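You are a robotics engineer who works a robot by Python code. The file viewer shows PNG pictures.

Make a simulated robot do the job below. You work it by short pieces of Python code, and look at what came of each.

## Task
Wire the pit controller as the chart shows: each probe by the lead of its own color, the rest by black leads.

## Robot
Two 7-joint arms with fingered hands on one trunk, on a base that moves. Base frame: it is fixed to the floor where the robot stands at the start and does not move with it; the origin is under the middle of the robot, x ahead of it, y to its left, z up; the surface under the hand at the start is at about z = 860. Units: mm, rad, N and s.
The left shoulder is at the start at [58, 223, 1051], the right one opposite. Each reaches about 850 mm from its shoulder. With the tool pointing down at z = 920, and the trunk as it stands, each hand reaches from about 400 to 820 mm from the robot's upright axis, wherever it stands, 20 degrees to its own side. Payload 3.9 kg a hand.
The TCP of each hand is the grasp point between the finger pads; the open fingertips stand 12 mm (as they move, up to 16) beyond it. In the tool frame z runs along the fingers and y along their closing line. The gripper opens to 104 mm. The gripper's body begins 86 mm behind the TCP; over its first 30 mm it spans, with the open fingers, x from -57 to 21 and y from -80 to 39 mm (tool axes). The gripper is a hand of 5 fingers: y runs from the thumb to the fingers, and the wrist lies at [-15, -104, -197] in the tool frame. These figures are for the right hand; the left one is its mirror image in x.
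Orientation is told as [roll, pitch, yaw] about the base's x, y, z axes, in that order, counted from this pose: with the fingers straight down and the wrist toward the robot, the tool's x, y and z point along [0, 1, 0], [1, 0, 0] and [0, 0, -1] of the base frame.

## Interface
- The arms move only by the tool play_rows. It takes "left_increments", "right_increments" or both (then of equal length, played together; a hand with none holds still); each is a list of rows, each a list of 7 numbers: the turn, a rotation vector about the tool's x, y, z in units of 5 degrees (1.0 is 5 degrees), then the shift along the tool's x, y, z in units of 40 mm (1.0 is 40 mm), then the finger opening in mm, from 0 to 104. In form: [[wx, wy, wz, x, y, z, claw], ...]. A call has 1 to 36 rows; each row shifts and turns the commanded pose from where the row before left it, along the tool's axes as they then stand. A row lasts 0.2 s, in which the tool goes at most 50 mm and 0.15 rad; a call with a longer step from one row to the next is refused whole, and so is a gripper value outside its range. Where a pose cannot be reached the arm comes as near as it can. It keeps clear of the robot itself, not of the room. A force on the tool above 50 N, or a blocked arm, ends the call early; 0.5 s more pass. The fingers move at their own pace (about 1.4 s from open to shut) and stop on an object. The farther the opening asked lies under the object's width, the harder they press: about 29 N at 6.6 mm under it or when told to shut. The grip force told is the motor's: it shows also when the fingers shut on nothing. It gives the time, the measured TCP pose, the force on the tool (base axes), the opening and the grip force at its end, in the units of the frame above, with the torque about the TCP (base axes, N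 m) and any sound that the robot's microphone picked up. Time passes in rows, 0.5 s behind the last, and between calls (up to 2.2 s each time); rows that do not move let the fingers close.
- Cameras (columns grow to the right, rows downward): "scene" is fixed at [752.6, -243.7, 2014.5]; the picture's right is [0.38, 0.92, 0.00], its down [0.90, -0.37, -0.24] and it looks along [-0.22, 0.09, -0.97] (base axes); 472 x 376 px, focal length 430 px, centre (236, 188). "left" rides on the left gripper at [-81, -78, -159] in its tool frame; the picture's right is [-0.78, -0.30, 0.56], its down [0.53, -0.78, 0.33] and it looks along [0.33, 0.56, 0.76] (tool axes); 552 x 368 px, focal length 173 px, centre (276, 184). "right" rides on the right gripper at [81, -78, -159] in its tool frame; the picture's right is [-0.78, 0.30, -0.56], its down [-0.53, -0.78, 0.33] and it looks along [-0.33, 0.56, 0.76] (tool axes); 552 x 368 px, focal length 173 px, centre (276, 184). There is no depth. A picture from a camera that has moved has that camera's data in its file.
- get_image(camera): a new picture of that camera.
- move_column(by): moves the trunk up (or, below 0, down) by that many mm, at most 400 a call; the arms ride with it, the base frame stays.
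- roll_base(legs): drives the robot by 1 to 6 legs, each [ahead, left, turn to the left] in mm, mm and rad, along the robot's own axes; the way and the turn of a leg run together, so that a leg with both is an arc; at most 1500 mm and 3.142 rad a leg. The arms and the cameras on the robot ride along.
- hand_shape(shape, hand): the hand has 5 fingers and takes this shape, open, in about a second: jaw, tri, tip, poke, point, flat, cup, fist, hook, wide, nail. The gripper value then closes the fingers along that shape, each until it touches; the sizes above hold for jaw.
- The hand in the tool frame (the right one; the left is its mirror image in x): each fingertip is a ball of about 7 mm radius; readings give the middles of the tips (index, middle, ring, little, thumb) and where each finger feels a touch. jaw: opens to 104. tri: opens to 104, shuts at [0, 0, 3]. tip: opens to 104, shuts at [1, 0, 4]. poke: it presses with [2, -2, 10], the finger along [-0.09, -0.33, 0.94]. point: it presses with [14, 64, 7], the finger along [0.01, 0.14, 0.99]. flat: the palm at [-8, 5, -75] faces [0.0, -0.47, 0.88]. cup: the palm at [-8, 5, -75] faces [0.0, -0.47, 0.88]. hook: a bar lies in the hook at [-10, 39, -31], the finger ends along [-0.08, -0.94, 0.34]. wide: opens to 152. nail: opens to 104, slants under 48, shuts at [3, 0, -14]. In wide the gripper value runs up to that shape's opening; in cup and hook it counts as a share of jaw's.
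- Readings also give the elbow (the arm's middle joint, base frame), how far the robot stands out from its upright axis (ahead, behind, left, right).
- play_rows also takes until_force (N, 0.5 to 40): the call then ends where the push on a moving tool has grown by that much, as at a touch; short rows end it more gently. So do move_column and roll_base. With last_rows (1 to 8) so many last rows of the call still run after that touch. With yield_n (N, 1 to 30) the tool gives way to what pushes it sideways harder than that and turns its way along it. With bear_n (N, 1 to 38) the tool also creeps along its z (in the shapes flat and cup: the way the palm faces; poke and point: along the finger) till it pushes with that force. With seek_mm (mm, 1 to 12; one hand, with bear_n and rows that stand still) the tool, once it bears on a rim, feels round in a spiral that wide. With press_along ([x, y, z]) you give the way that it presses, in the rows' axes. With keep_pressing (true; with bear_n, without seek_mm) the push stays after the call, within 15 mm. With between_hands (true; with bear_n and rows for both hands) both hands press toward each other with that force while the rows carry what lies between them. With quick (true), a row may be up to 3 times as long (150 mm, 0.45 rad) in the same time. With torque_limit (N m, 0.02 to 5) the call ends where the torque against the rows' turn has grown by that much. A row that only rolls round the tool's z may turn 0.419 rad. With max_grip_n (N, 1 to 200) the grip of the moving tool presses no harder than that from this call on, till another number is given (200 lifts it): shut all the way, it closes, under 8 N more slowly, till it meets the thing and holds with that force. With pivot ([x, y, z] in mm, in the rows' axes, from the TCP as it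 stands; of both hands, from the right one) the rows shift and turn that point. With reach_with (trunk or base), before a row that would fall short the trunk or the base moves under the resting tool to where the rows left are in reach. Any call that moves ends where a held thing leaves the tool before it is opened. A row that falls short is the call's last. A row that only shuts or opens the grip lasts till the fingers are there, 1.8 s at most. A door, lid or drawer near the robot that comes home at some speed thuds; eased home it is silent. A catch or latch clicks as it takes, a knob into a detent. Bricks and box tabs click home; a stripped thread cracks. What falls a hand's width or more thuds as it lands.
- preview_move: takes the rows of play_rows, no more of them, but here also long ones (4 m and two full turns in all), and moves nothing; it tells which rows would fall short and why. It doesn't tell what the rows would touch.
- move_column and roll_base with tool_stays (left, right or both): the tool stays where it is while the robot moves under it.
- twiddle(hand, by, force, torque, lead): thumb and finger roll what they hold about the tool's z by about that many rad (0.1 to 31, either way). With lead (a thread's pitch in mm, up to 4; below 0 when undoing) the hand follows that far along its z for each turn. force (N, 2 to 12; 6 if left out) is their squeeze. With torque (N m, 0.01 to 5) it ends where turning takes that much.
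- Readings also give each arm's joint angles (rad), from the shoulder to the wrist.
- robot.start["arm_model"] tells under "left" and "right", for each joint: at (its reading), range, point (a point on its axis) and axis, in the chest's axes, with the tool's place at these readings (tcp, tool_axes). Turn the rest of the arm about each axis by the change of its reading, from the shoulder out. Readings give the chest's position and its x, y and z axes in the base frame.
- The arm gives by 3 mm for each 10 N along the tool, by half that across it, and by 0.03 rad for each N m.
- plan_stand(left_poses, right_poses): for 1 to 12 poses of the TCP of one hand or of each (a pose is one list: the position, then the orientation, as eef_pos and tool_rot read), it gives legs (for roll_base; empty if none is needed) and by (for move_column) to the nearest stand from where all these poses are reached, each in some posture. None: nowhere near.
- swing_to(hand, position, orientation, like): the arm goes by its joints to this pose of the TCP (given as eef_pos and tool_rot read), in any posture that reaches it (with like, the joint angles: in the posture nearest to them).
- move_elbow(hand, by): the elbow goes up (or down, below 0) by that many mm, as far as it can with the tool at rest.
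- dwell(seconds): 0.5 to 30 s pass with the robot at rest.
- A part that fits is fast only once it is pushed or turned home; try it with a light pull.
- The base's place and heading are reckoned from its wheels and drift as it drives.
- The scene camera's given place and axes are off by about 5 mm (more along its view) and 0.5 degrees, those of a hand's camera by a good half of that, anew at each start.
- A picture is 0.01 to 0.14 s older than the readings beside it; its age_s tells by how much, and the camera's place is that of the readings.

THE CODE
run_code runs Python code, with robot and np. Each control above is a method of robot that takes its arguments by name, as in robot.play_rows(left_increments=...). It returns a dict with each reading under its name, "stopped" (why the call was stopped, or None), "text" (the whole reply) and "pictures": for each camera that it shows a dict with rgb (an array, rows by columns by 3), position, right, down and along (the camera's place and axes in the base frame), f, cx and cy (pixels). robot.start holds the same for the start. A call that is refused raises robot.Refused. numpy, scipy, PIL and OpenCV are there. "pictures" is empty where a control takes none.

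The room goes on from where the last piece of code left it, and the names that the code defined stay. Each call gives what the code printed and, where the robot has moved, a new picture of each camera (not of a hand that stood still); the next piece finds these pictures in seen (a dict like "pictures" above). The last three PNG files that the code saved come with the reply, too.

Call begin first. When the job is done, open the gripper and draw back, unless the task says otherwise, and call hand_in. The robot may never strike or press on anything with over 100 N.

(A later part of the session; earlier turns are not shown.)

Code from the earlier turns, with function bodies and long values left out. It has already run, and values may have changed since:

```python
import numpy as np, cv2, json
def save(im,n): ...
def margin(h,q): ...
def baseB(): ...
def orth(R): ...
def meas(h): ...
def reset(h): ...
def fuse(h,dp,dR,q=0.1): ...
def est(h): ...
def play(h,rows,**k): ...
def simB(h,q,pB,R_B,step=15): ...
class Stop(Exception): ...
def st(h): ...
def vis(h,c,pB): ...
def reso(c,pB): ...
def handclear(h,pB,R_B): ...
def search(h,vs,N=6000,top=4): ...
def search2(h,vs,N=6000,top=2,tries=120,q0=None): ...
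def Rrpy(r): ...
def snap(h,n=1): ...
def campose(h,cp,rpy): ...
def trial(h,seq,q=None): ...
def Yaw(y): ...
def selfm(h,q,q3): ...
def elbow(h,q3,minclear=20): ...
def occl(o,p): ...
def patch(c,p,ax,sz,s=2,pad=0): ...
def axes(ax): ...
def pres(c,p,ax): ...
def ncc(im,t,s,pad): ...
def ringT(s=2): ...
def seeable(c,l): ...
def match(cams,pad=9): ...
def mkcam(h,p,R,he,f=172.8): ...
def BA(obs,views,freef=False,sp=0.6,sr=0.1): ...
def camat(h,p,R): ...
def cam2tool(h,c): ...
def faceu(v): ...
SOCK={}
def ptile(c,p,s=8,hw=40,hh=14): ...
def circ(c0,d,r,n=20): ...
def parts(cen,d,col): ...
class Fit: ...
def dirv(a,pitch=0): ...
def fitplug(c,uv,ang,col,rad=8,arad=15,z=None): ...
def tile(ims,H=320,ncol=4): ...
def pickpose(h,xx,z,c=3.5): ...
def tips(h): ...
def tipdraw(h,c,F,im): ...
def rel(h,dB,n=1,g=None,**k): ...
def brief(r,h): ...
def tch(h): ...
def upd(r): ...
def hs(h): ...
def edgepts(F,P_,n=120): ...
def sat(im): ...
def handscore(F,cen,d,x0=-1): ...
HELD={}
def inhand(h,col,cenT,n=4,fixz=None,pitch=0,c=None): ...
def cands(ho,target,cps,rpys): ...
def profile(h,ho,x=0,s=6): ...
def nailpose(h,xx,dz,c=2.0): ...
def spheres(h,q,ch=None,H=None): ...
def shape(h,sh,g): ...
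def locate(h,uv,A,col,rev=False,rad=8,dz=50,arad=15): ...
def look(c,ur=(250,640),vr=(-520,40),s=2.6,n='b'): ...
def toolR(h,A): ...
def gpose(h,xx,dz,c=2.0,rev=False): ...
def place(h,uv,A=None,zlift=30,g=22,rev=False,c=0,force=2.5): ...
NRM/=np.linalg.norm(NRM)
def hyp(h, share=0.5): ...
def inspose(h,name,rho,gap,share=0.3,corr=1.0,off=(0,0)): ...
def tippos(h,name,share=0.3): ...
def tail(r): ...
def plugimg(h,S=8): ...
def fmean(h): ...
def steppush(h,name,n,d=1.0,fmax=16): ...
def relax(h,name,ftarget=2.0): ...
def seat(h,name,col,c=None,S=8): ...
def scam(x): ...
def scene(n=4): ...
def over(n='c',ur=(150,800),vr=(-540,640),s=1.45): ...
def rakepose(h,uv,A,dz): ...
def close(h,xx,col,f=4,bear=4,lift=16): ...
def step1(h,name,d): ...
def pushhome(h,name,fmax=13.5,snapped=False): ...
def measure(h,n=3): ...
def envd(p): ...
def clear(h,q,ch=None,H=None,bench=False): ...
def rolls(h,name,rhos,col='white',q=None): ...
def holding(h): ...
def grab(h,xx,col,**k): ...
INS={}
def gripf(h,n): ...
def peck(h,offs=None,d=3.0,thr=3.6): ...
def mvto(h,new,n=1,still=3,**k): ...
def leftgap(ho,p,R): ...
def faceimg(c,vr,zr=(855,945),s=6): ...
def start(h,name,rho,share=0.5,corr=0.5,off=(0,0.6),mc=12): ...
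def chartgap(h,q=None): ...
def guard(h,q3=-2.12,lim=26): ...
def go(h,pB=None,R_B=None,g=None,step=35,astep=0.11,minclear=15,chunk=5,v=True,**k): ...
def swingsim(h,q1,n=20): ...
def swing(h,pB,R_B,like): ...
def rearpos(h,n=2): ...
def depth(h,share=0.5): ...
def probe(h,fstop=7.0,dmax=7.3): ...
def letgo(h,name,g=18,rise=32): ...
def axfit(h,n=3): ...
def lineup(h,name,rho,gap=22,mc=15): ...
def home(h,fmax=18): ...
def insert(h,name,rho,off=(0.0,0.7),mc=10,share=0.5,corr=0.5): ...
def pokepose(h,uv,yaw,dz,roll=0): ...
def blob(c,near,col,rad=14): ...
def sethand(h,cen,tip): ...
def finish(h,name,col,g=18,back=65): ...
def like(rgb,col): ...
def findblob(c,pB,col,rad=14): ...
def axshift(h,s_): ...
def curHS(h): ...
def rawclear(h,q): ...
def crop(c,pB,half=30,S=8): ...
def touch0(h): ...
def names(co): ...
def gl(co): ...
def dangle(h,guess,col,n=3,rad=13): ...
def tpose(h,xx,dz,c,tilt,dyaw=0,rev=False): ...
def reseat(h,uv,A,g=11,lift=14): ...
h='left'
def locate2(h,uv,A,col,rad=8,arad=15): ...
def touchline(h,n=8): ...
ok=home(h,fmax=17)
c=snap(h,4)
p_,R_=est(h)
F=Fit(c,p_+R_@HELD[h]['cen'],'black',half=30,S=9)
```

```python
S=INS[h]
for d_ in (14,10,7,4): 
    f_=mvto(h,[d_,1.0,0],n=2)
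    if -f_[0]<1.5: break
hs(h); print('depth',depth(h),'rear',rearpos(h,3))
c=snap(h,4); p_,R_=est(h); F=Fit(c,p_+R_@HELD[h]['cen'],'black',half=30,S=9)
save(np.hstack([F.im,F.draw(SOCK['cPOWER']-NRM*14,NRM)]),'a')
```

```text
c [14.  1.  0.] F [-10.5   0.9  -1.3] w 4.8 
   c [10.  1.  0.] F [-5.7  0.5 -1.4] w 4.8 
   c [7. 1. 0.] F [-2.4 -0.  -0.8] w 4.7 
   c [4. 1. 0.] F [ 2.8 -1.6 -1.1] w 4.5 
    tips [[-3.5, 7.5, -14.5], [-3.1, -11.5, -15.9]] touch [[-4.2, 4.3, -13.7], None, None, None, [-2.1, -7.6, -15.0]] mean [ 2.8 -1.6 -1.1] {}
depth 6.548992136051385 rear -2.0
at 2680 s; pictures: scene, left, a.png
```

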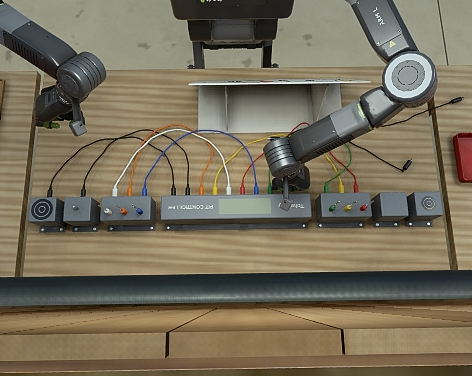

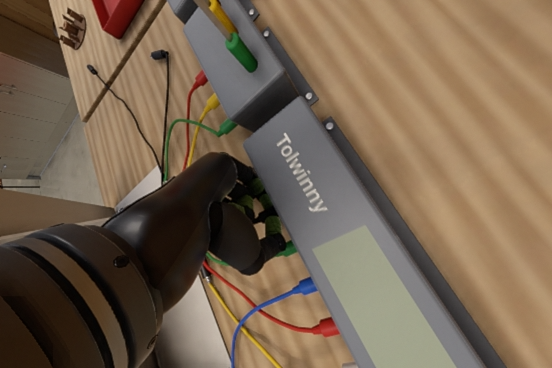

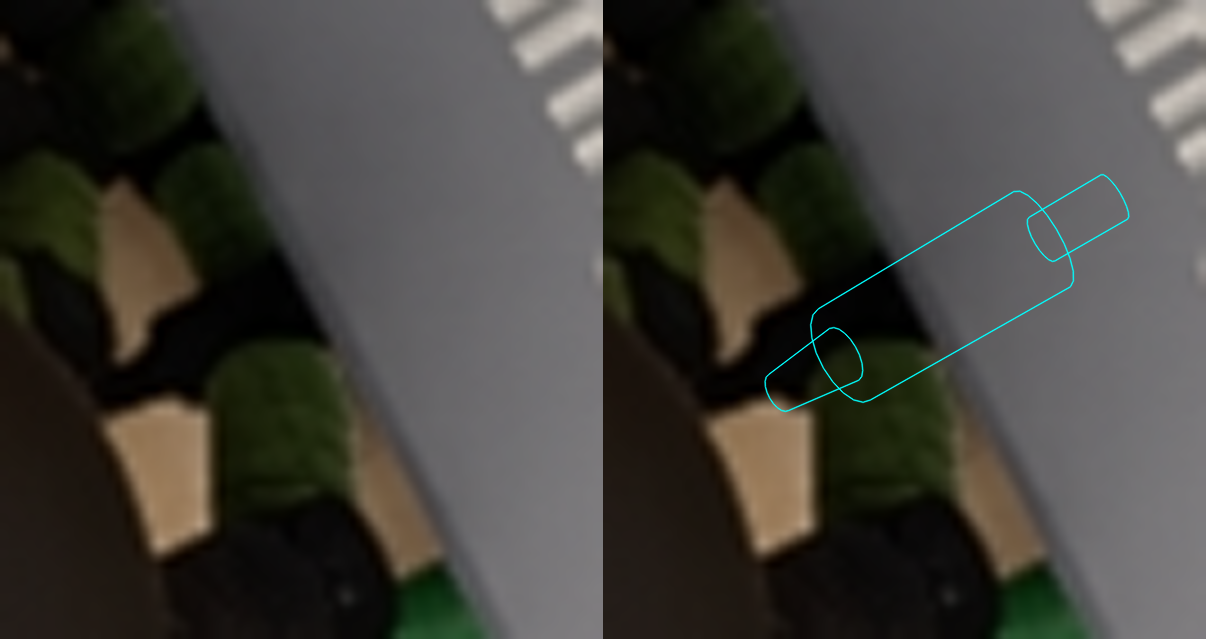

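```python
def rearview(h,name,gap=0,S=9):
    c=snap(h,4); p_,R_=est(h); F=Fit(c,p_+R_@HELD[h]['cen'],'black',half=26,S=S); im=F.draw(SOCK[name]-NRM*(14+gap),NRM)
    return np.clip(im.astype(float)*1.5,0,255).astype(np.uint8)
mvto(h,[5.5,0,-0.5]); mvto(h,[5.5,-1.3,-0.7]); i1=rearview(h,'cPOWER',5)
mvto(h,[5.5,-2.3,-0.7]); i2=rearview(h,'cPOWER',5); save(np.hstack([i1,i2]),'a'); hs(h)
```

```text
c [ 5.5  0.  -0.5] F [ 0.6 -1.4  0.7] w 4.5 
   c [ 5.5 -1.3 -0.7] F [0.8 0.3 1.2] w 4.6 
   c [ 5.5 -2.3 -0.7] F [0.  1.2 0.4] w 4.6 
    tips [[-3.5, 7.5, -14.5], [-2.9, -11.3, -16.8]] touch [[-3.6, 3.9, -14.2], None, None, None, [-2.3, -8.2, -14.6]] mean [0.  1.2 0.4] {}
at 2683 s; pictures: scene, a.png
```

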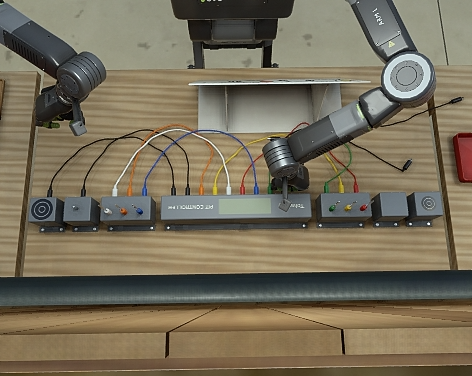

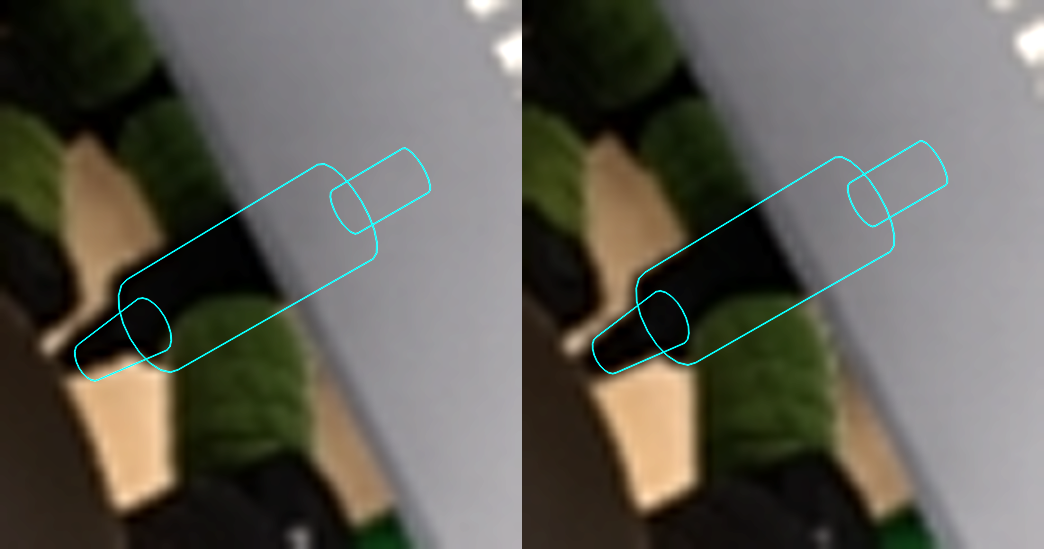

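```python
ims=[]
for d_ in np.arange(7.5,19,1.3):
    f_=mvto(h,[d_,-2.5,-0.3])
    if S['snap'] or -f_[0]>17: break
    if abs(d_-12.7)<.1: ims.append(rearview(h,'cPOWER',3))
ims.append(rearview(h,'cPOWER',0)); save(np.hstack(ims),'a'); hs(h); print(S['snap'],depth(h))
```

```text
c [ 7.5 -2.5 -0.3] F [-2.6  1.5  0.3] w 4.6 
   c [ 8.8 -2.5 -0.3] F [-5.   2.3  0. ] w 4.6 
   c [10.1 -2.5 -0.3] F [-6.3  1.9  0. ] w 4.6 
   c [11.4 -2.5 -0.3] F [-7.8  2.7 -0.4] w 4.6 
   c [12.7 -2.5 -0.3] F [-8.9  3.2 -0.8] w 4.6 
   c [14.  -2.5 -0.3] F [-9.3  3.  -0.9] w 4.6 
   c [15.3 -2.5 -0.3] F [-12.    2.8  -0.7] w 4.6 
   c [16.6 -2.5 -0.3] F [-9.3  2.7 -0.9] w 4.5 snap
    tips [[-3.5, 7.5, -14.5], [-1.1, -11.5, -16.1]] touch [[-4.3, 5.1, -13.7], None, None, None, [-0.3, -7.5, -15.8]] mean [-9.3  2.7 -0.9] {}
True 11.567997318514138
at 2690 s; pictures: scene, left, a.png
```

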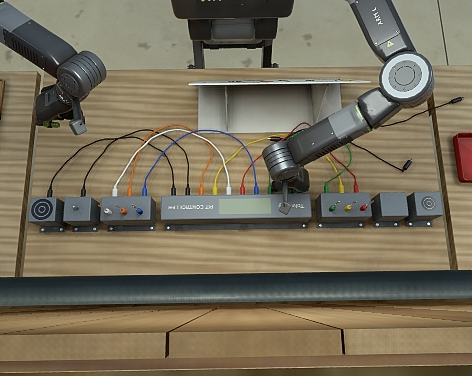

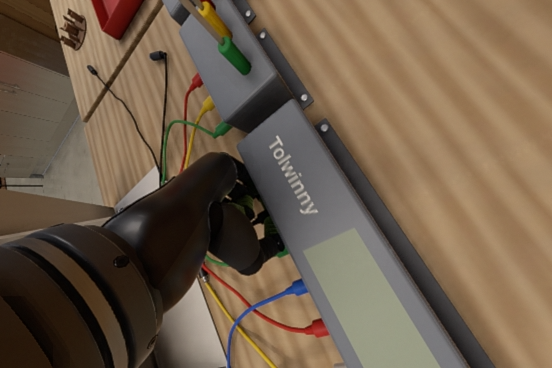

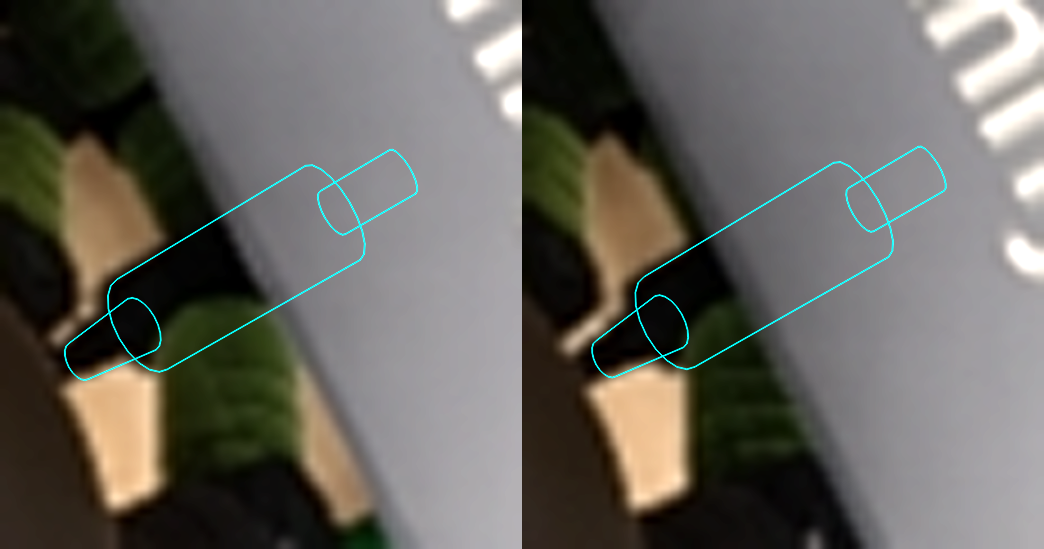

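```python
mvto(h,[17.5,-1.8,-0.4]); finish(h,'cPOWER','black',g=18); over('c',ur=(250,620),vr=(50,650),s=2.4)
```

```text
c [17.5 -1.8 -0.4] F [-10.    1.8  -0.8] w 4.5 
   c [18.3 -1.8 -0.4] F [-11.7   1.   -0.7] w 4.5 
   c [14.8 -1.8 -0.4] F [-6.9  1.6 -1.4] w 4.4 
   c [11.3 -1.8 -0.4] F [-2.4  0.4 -2.5] w 4.4 
   c [10.1 -1.8 -0.4] F [-1.4  0.5 -2.2] w 4.4 
   c [ 9.4 -1.8 -0.4] F [-0.9  0.9 -2.4] w 4.4 
    tips [[-2.9, 17.2, -13.9], [-2.4, -17.1, -14.8]] touch None mean [-0.2  0.4 -0.8] {}
l t=2699 [503.3 185.3 916.4] rpy [-0.  21.8 91. ] F [0.6 0.  0.2] w 18.8 gf 0.0 q [ 1.61  0.47 -2.08  1.7  -1.68  1.33 -0.3 ] (24.4, 'dev', 'f2') 
  seat cPOWER gap 0.75 score 57.81 cam [ -4.  -6. 207.]
at 2700 s; pictures: scene, left, a.png, c.png
```

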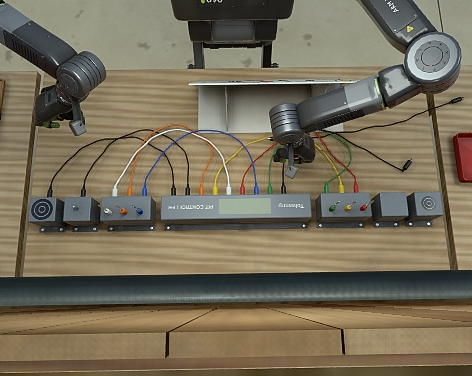

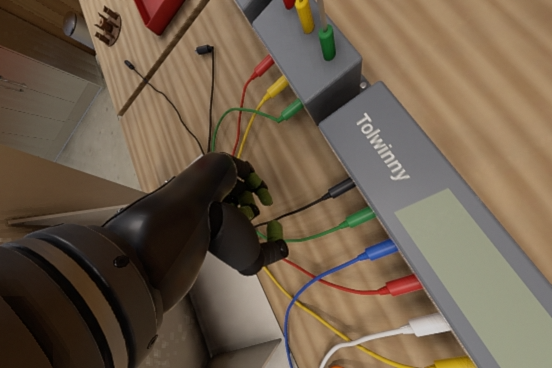

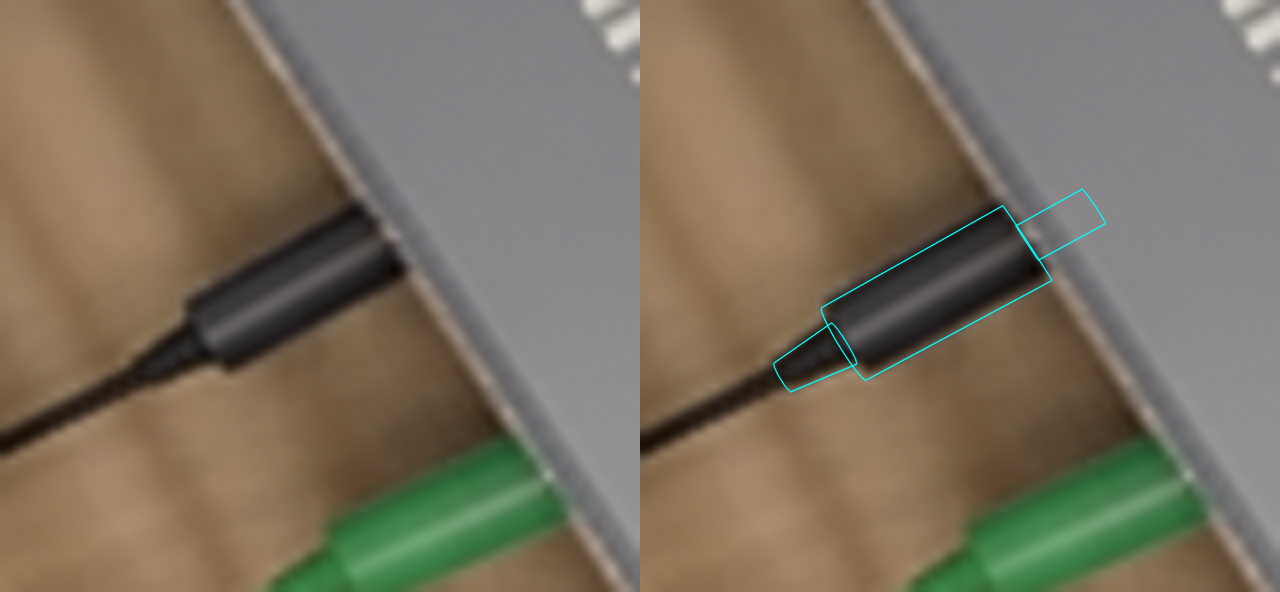

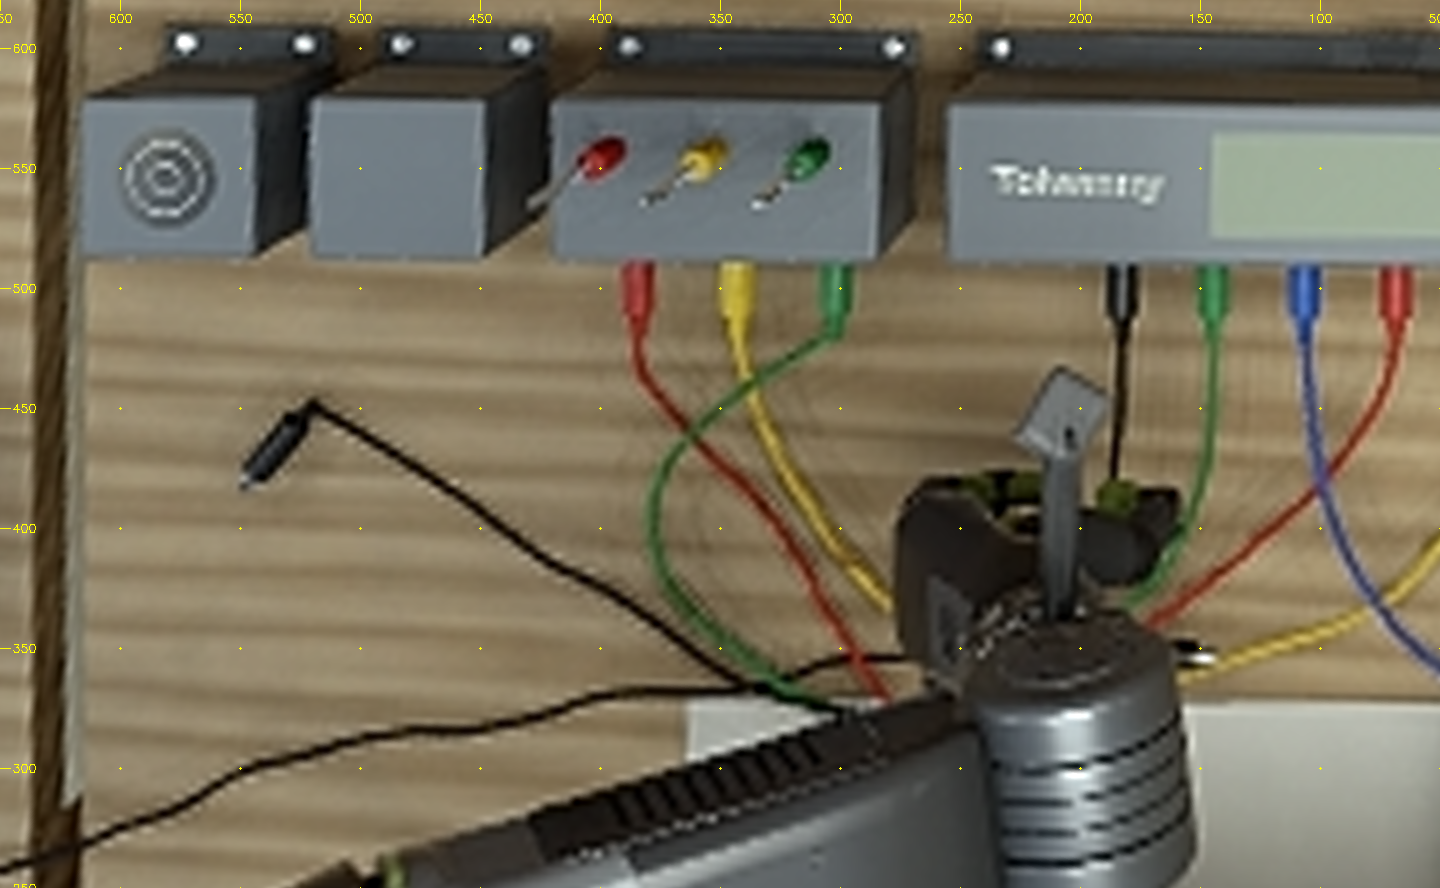

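```python
go(h,[440,250,1020],Yaw(100),g=22,v=False); go(h,[440,420,1040],Yaw(140),v=False)
rolls(h,'dPOWER',[0,10,18]); rolls(h,'dALARM',[0,10,18])
go(h,[425,510,990],Yaw(200),v=False)
xx,sc,im=locate2(h,[434,533],138,'black'); save(im,'b'); st(h)
```

```text
dPOWER 0 True (2.1, 'probe', 'cam') 0.15 [ 1.68  0.79 -2.39  1.61 -1.97  1.34 -0.59] {'table': 33, 'probe': 10, 'chart': 70, 'plug': 39}
  dPOWER 10 True (15.1, 'dev', 'f4') 0.2 [ 1.69  0.89 -2.34  1.6  -1.89  1.23 -0.72] {'table': 30, 'probe': 27, 'chart': 81, 'plug': 43}
  dPOWER 18 True (14.0, 'dev', 'f4') 0.24 [ 1.68  0.96 -2.3   1.58 -1.8   1.14 -0.85] {'table': 27, 'probe': 46, 'chart': 91, 'plug': 46}
  dALARM 0 True (20.3, 'dev', 'f2') 0.11 [ 1.7   0.93 -2.42  1.49 -2.01  1.22 -0.78] {'table': 33, 'probe': 62, 'chart': 99, 'plug': 123}
  dALARM 10 True (20.5, 'dev', 'f15') 0.17 [ 1.7   1.01 -2.37  1.45 -1.88  1.13 -0.96] {'table': 30, 'probe': 91, 'chart': 117, 'plug': 132}
  dALARM 18 True (20.5, 'dev', 'f15') 0.22 [ 1.68  1.06 -2.32  1.4  -1.75  1.06 -1.12] {'table': 27, 'probe': 116, 'chart': 132, 'plug': 134}
  plug [435.1 534.7 140.6] score 67.17
l t=2709 [449.5 518.4 903.4] rpy [   0.1   -0.  -131.9] F [-0.4  0.  -0.1] w 22.8 gf 0.0 q [ 1.51  1.   -2.16  0.98 -0.79  1.54  0.61] (58.2, 'dev', 'f13')
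at 2709 s; pictures: scene, left, b.png
```

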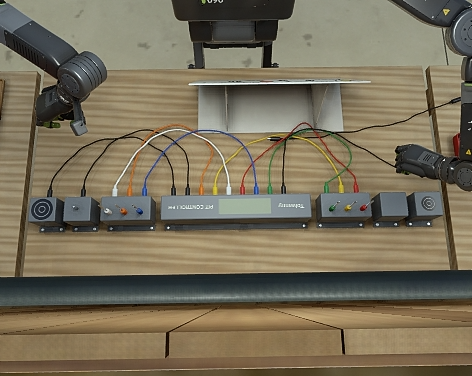

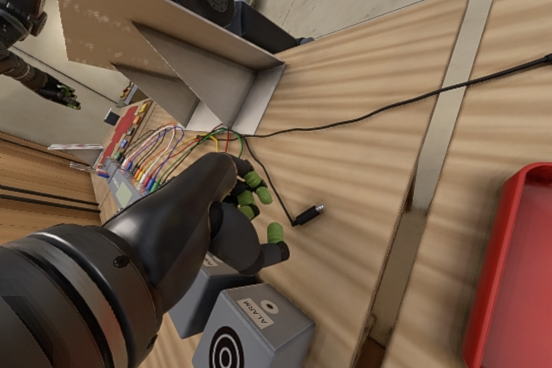

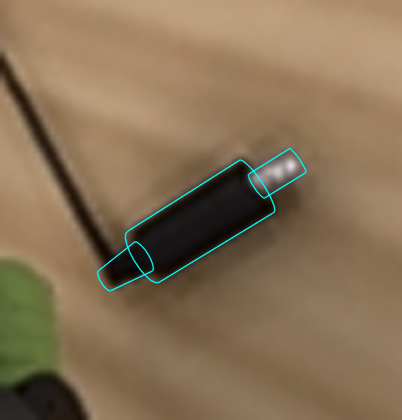

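```python
grab(h,xx,'black',c=3,mc=7); gripf(h,12); hs(h)
seq=[([435,560,925],Yaw(205)),([440,610,935],Yaw(155)),([445,615,935],Yaw(110)),([450,590,935],Yaw(88)),([450,475,930],Yaw(90))]
q=trial(h,seq)
for p_,R_ in seq[:4]: go(h,p_,R_,step=18,v=False); hs(h)
st(h); over('b',ur=(250,620),vr=(50,700),s=2.2)
go(h,*seq[4],step=18); im=lineup(h,'dPOWER',18); save(im,'a'); touchline(h,5); over('c',ur=(250,620),vr=(50,700),s=2.2)
```

```text
l t=2713 [440.  530.3 853.5] rpy [   0.2    0.2 -129.4] F [-0.  -0.2  0.3] w 23.0 gf 0.1 q [ 1.36  0.96 -2.13  0.85 -0.74  1.49  0.53] (24.5, 'table', 'f0') stopped in row 6 (left hand): the force on the tool changed by as much as was asked; the commanded pose now lies on the row's line, as far along as the tool got
    tips [[-2.5, 18.6, -14.3], [-1.9, -18.9, -15.2]] touch [[-5.2, 13.4, -6.4], None, None, None, None] mean None {}
    tips [[-4.4, 9.7, -14.3], [-3.3, -12.6, -16.4]] touch [[-5.0, 8.0, -12.0], None, None, None, [-3.2, -7.4, -16.2]] mean [-0.4 -0.6  2.2] {}
l t=2715 [440.3 531.6 866. ] rpy [   0.3    0.1 -129.4] F [-0.5  0.1 -0.5] w 7.6 gf 5.5 q [ 1.4   0.98 -2.14  0.89 -0.76  1.5   0.56] (37.0, 'table', 'f0') 
    tips [[-3.7, 9.9, -14.1], [-3.3, -12.6, -16.4]] touch [[-3.2, 4.8, -13.4], None, None, None, [-3.1, -6.7, -14.6]] mean None {}
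    tips [[-3.8, 8.6, -14.1], [-1.2, -13.3, -15.5]] touch [[-4.6, 5.4, -13.7], None, None, None, [-3.5, -7.3, -15.4]] mean [-0.3  0.1  0.2] {}
l [435 560 925] [   0.    0. -155.] True (49.0, 'table', 'f0') 0.31 [ 1.57  0.98 -2.19  0.95 -0.99  1.69  0.27] sees [553] [461] res 0.37
l [440 610 935] [  0.   0. 155.] True (64.8, 'dev', 'f14') 0.26 [ 1.69  1.   -2.31  1.16 -1.45  1.63 -0.34] sees [553] [553] res 0.11
l [445 615 935] [  0.   0. 110.] True (67.9, 'dev', 'f14') 0.14 [ 1.85  1.15 -2.43  1.55 -1.92  1.43 -0.73] sees [553] [553] res 0.16
l [450 590 935] [ 0.  0. 88.] True (79.6, 'dev', 'f14') 0.09 [ 1.92  1.23 -2.48  1.74 -2.15  1.33 -0.9 ] sees [553] [461] res 0.01
l [450 475 930] [ 0.  0. 90.] True (47.8, 'chart', 'fore') 0.1 [ 1.82  1.   -2.4   1.9  -2.04  1.48 -0.56] sees [553] [374] res 0.03
    tips [[-3.8, 8.6, -14.1], [-1.2, -13.3, -15.5]] touch [[-4.0, 4.8, -14.1], None, None, None, [-2.7, -6.9, -15.4]] mean None {}
    tips [[-3.8, 8.6, -14.1], [-2.8, -12.8, -15.1]] touch [[-4.4, 5.1, -14.8], None, None, None, [-3.0, -7.1, -14.9]] mean None {}
    tips [[-3.8, 8.6, -14.1], [-5.0, -12.6, -14.2]] touch [[-4.2, 5.5, -13.3], None, None, None, [-4.2, -7.1, -14.7]] mean None {}
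    tips [[-3.8, 8.6, -14.1], [-4.1, -13.9, -14.9]] touch [[-3.8, 5.1, -14.0], None, None, None, [-3.6, -6.7, -15.1]] mean None {}
l t=2725 [449.5 590.1 934.4] rpy [-0.1 -0.1 88.1] F [ 0.4  0.4 -1.6] w 6.8 gf 11.6 q [ 1.68  1.3  -2.17  1.75 -2.23  1.41 -0.94] (87.5, 'dev', 'f14') 
l t=2728 [449.3 475.  929.4] rpy [-0.   0.1 89.9] F [0.5 0.1 0.5] w 6.8 gf 11.8 q [ 1.6   1.1  -2.11  1.91 -2.15  1.59 -0.63] (41.0, 'chart', 'fore') 
l t=2730 [476.  455.6 886.5] rpy [ 0.2 18.  89.8] F [0.5 0.1 0.5] w 6.8 gf 12.3 q [ 1.51  1.11 -2.03  1.71 -1.96  1.28 -0.83] (42.3, 'probe', 'cam') 
  inhand [ -6.8   -1.5  -14.15] yaw -1.0 tip [-30.3   -1.93 -14.15] score 1.52
  inhand [ -4.34  -1.83 -14.15] yaw -1.2 tip [-27.84  -2.34 -14.15] score 1.48
  inhand [ -7.13  -1.52 -14.15] yaw -4.3 tip [-30.56  -3.29 -14.15] score 1.44
  touch [[-3.7, 4.8, -14.2], [-3.0, -7.0, -15.1]] tips [[-3.8, 8.6, -14.1], [-3.1, -12.4, -15.0]] za -13.6 zb -14.6 -> [ -6.1  -1.7 -14.2]
  axial shift 1.5 cen [ -7.6  -1.7 -14.2] tip [-31.1  -2.6 -14.2]
  touch [[-2.7, 4.9, -13.9], [-3.1, -7.1, -15.2]] yaw by contacts 1.8
at 2733 s; pictures: scene, left, b.png, a.png, c.png
```

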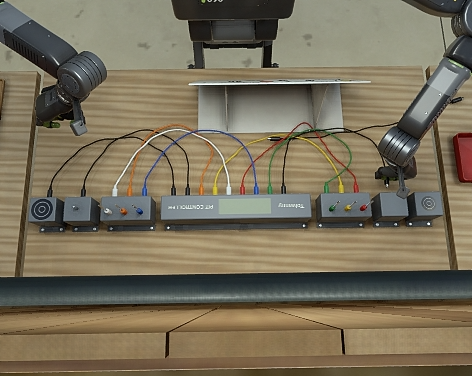

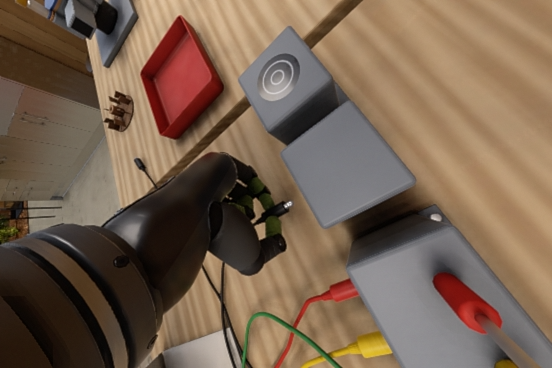

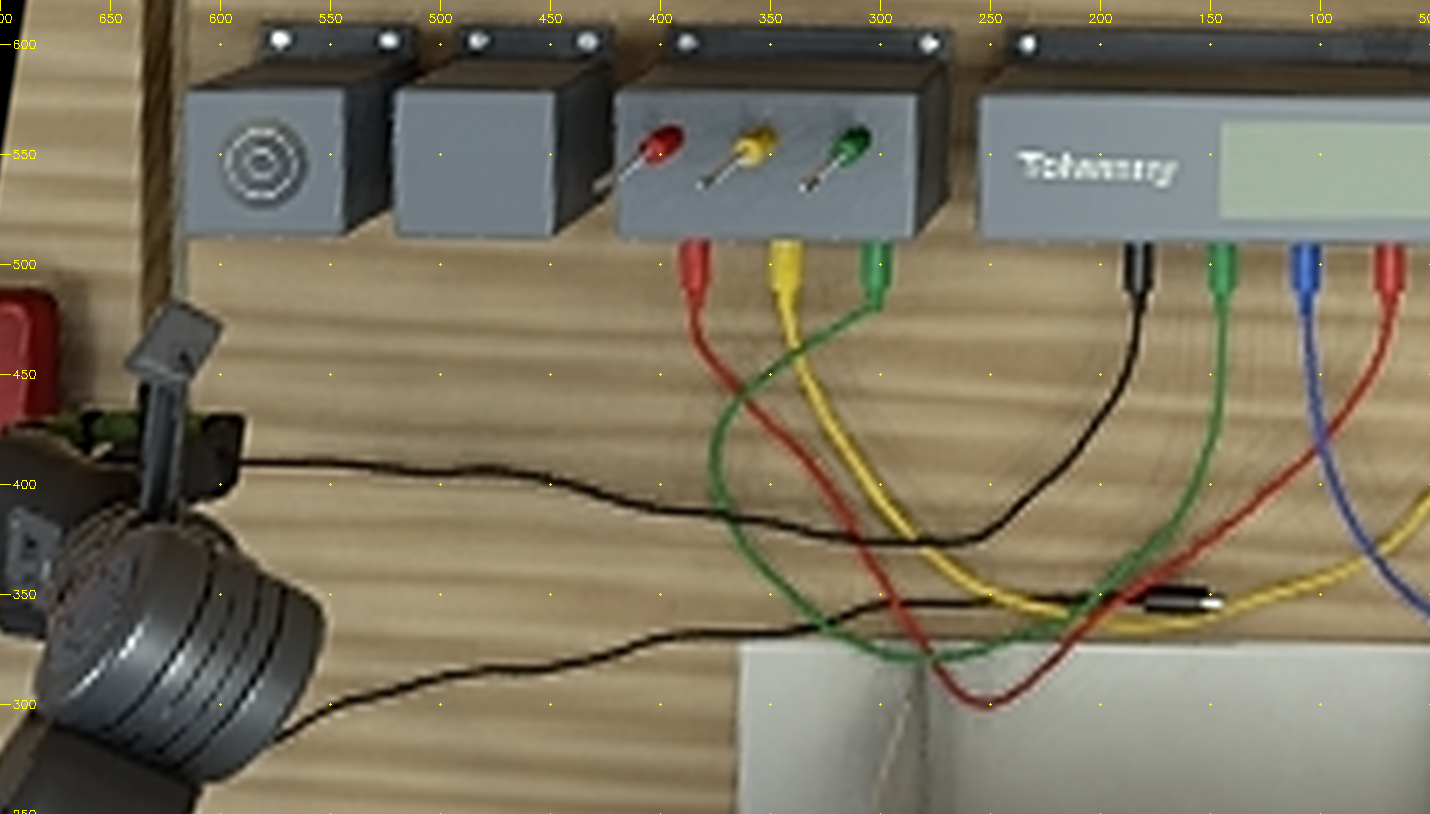

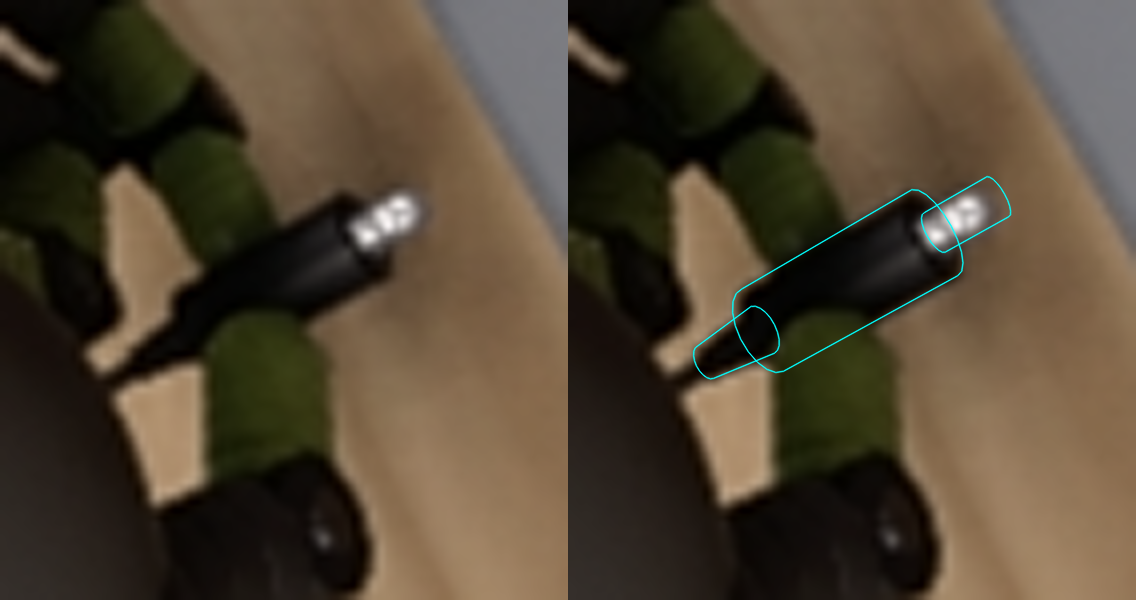

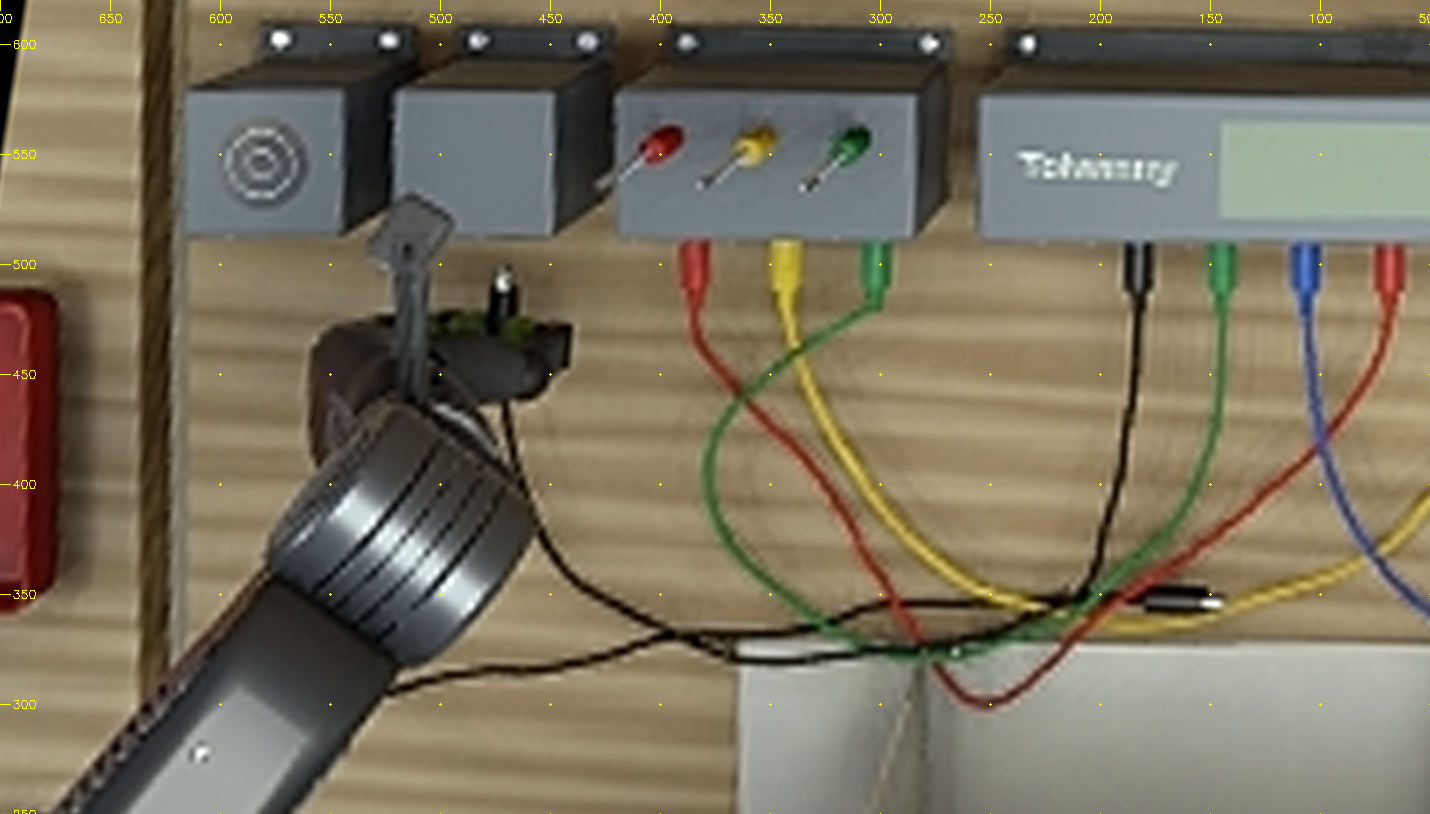

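```python
axshift(h,-0.7)
start(h,'dPOWER',18,0.3,0.6,(0.0,0.3),10); print(tippos(h,'dPOWER',0.3))
S=INS[h]; r0=rearpos(h)
for d_ in (-1,0.5,2,3.5,5,6.3):
    f_=mvto(h,[d_,0,0])
    if -f_[0]>7: break
print('depth %.1f slip %.1f'%(depth(h),r0-rearpos(h))); save(rearview(h,'dPOWER',6.5),'a'); hs(h)
```

```text
end clearance (20.1, 'dev', 'f4') 0.55
   c [-3.  0.  0.] F [-0.  -0.2 -0.2] w 6.1 
[-3.71  0.58  0.36]
   c [-1.  0.  0.] F [-0.3  0.2 -0.1] w 6.1 
   c [0.5 0.  0. ] F [-0.8  0.6 -0.2] w 6.1 
   c [2. 0. 0.] F [-1.7  1.4 -0.4] w 6.1 
   c [3.5 0.  0. ] F [-3.4  1.3 -0.2] w 6.2 
   c [5. 0. 0.] F [-4.5  0.8 -0.2] w 5.9 
   c [6.3 0.  0. ] F [-5.6  0.5 -0. ] w 5.9 
depth 4.4 slip 0.5
    tips [[-3.8, 8.6, -14.1], [-2.5, -12.2, -14.3]] touch [[-3.0, 5.1, -14.5], None, None, None, [-2.9, -7.8, -14.5]] mean [-5.6  0.5 -0. ] {}
at 2741 s; pictures: scene, left, a.png
```

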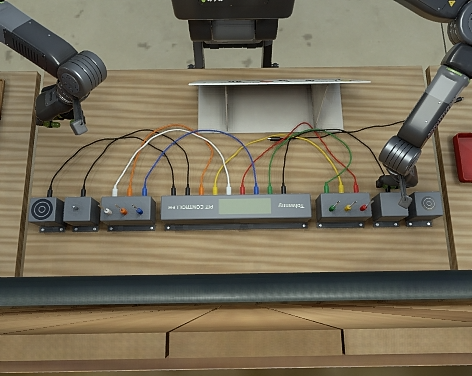

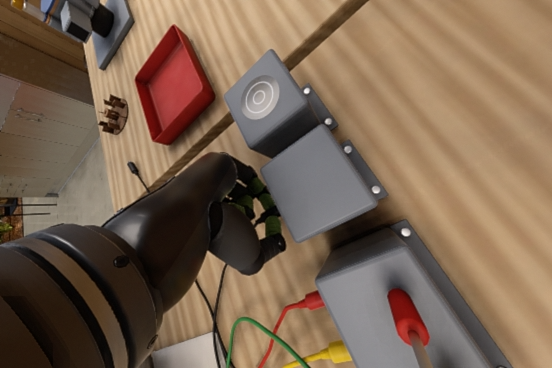

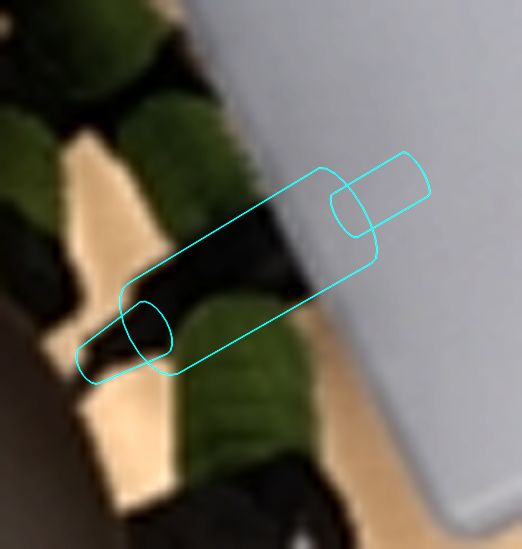

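```python
def straight(h,lat,fmax=17,dmax=20):
    S=INS[h]; hi=False
    while S['c'][0]<dmax:
        if -S['f'][0]>7.3 and not hi: gripf(h,23); hi=True
        f=mvto(h,[S['c'][0]+1.3,*lat])
        if S['snap'] or -f[0]>fmax: break
    return S['snap']
ok=straight(h,(-0.3,0)); save(rearview(h,'dPOWER',0),'b'); print(ok,depth(h))
if ok: mvto(h,S['c']+[0.9,0,0]); finish(h,'dPOWER','black',g=18); over('c',ur=(200,620),vr=(50,760),s=2.2)
```

```text
c [ 7.6 -0.3  0. ] F [-6.6  1.2  0.1] w 5.9 
   c [ 8.9 -0.3  0. ] F [-8.1  1.2  0.2] w 5.9 
   c [10.2 -0.3  0. ] F [-9.4  0.7  0.5] w 6.1 
   c [11.5 -0.3  0. ] F [-11.1   0.4   0.2] w 6.3 
   c [12.8 -0.3  0. ] F [-11.7   0.8   0.3] w 6.3 
   c [14.1 -0.3  0. ] F [-9.7  1.1 -0. ] w 6.3 snap
True 10.022188178217345
   c [15.  -0.3  0. ] F [-8.8  0.2  0.6] w 6.3 
   c [15.8 -0.3  0. ] F [-10.6  -0.4   0.1] w 6.0 
   c [16.6 -0.3  0. ] F [-10.7  -0.6  -0.5] w 6.0 
   c [17.4 -0.3  0. ] F [-12.4  -1.1   1. ] w 6.0 
   c [13.9 -0.3  0. ] F [-8.7 -0.6 -0.6] w 6.0 
   c [10.4 -0.3  0. ] F [-3.5 -0.3 -0.1] w 6.0 
   c [ 8.7 -0.3  0. ] F [-2.2 -0.  -0.5] w 6.0 
   c [ 7.6 -0.3  0. ] F [-0.5 -0.1 -0.5] w 5.9 
    tips [[-3.5, 16.4, -13.9], [-3.5, -16.3, -14.4]] touch None mean [ 0.2 -0.   0.2] {}
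l t=2758 [502.7 465.9 917.3] rpy [-0.5 17.9 90.6] F [ 0.3 -0.2  0.2] w 17.9 gf 0.0 q [ 1.55  1.1  -1.98  1.65 -1.91  1.33 -0.9 ] (25.5, 'dev', 'f2') 
  seat dPOWER gap -0.50 score 63.47 cam [ -7. -17. 207.]
at 2759 s; pictures: scene, left, b.png, a.png, c.png
```

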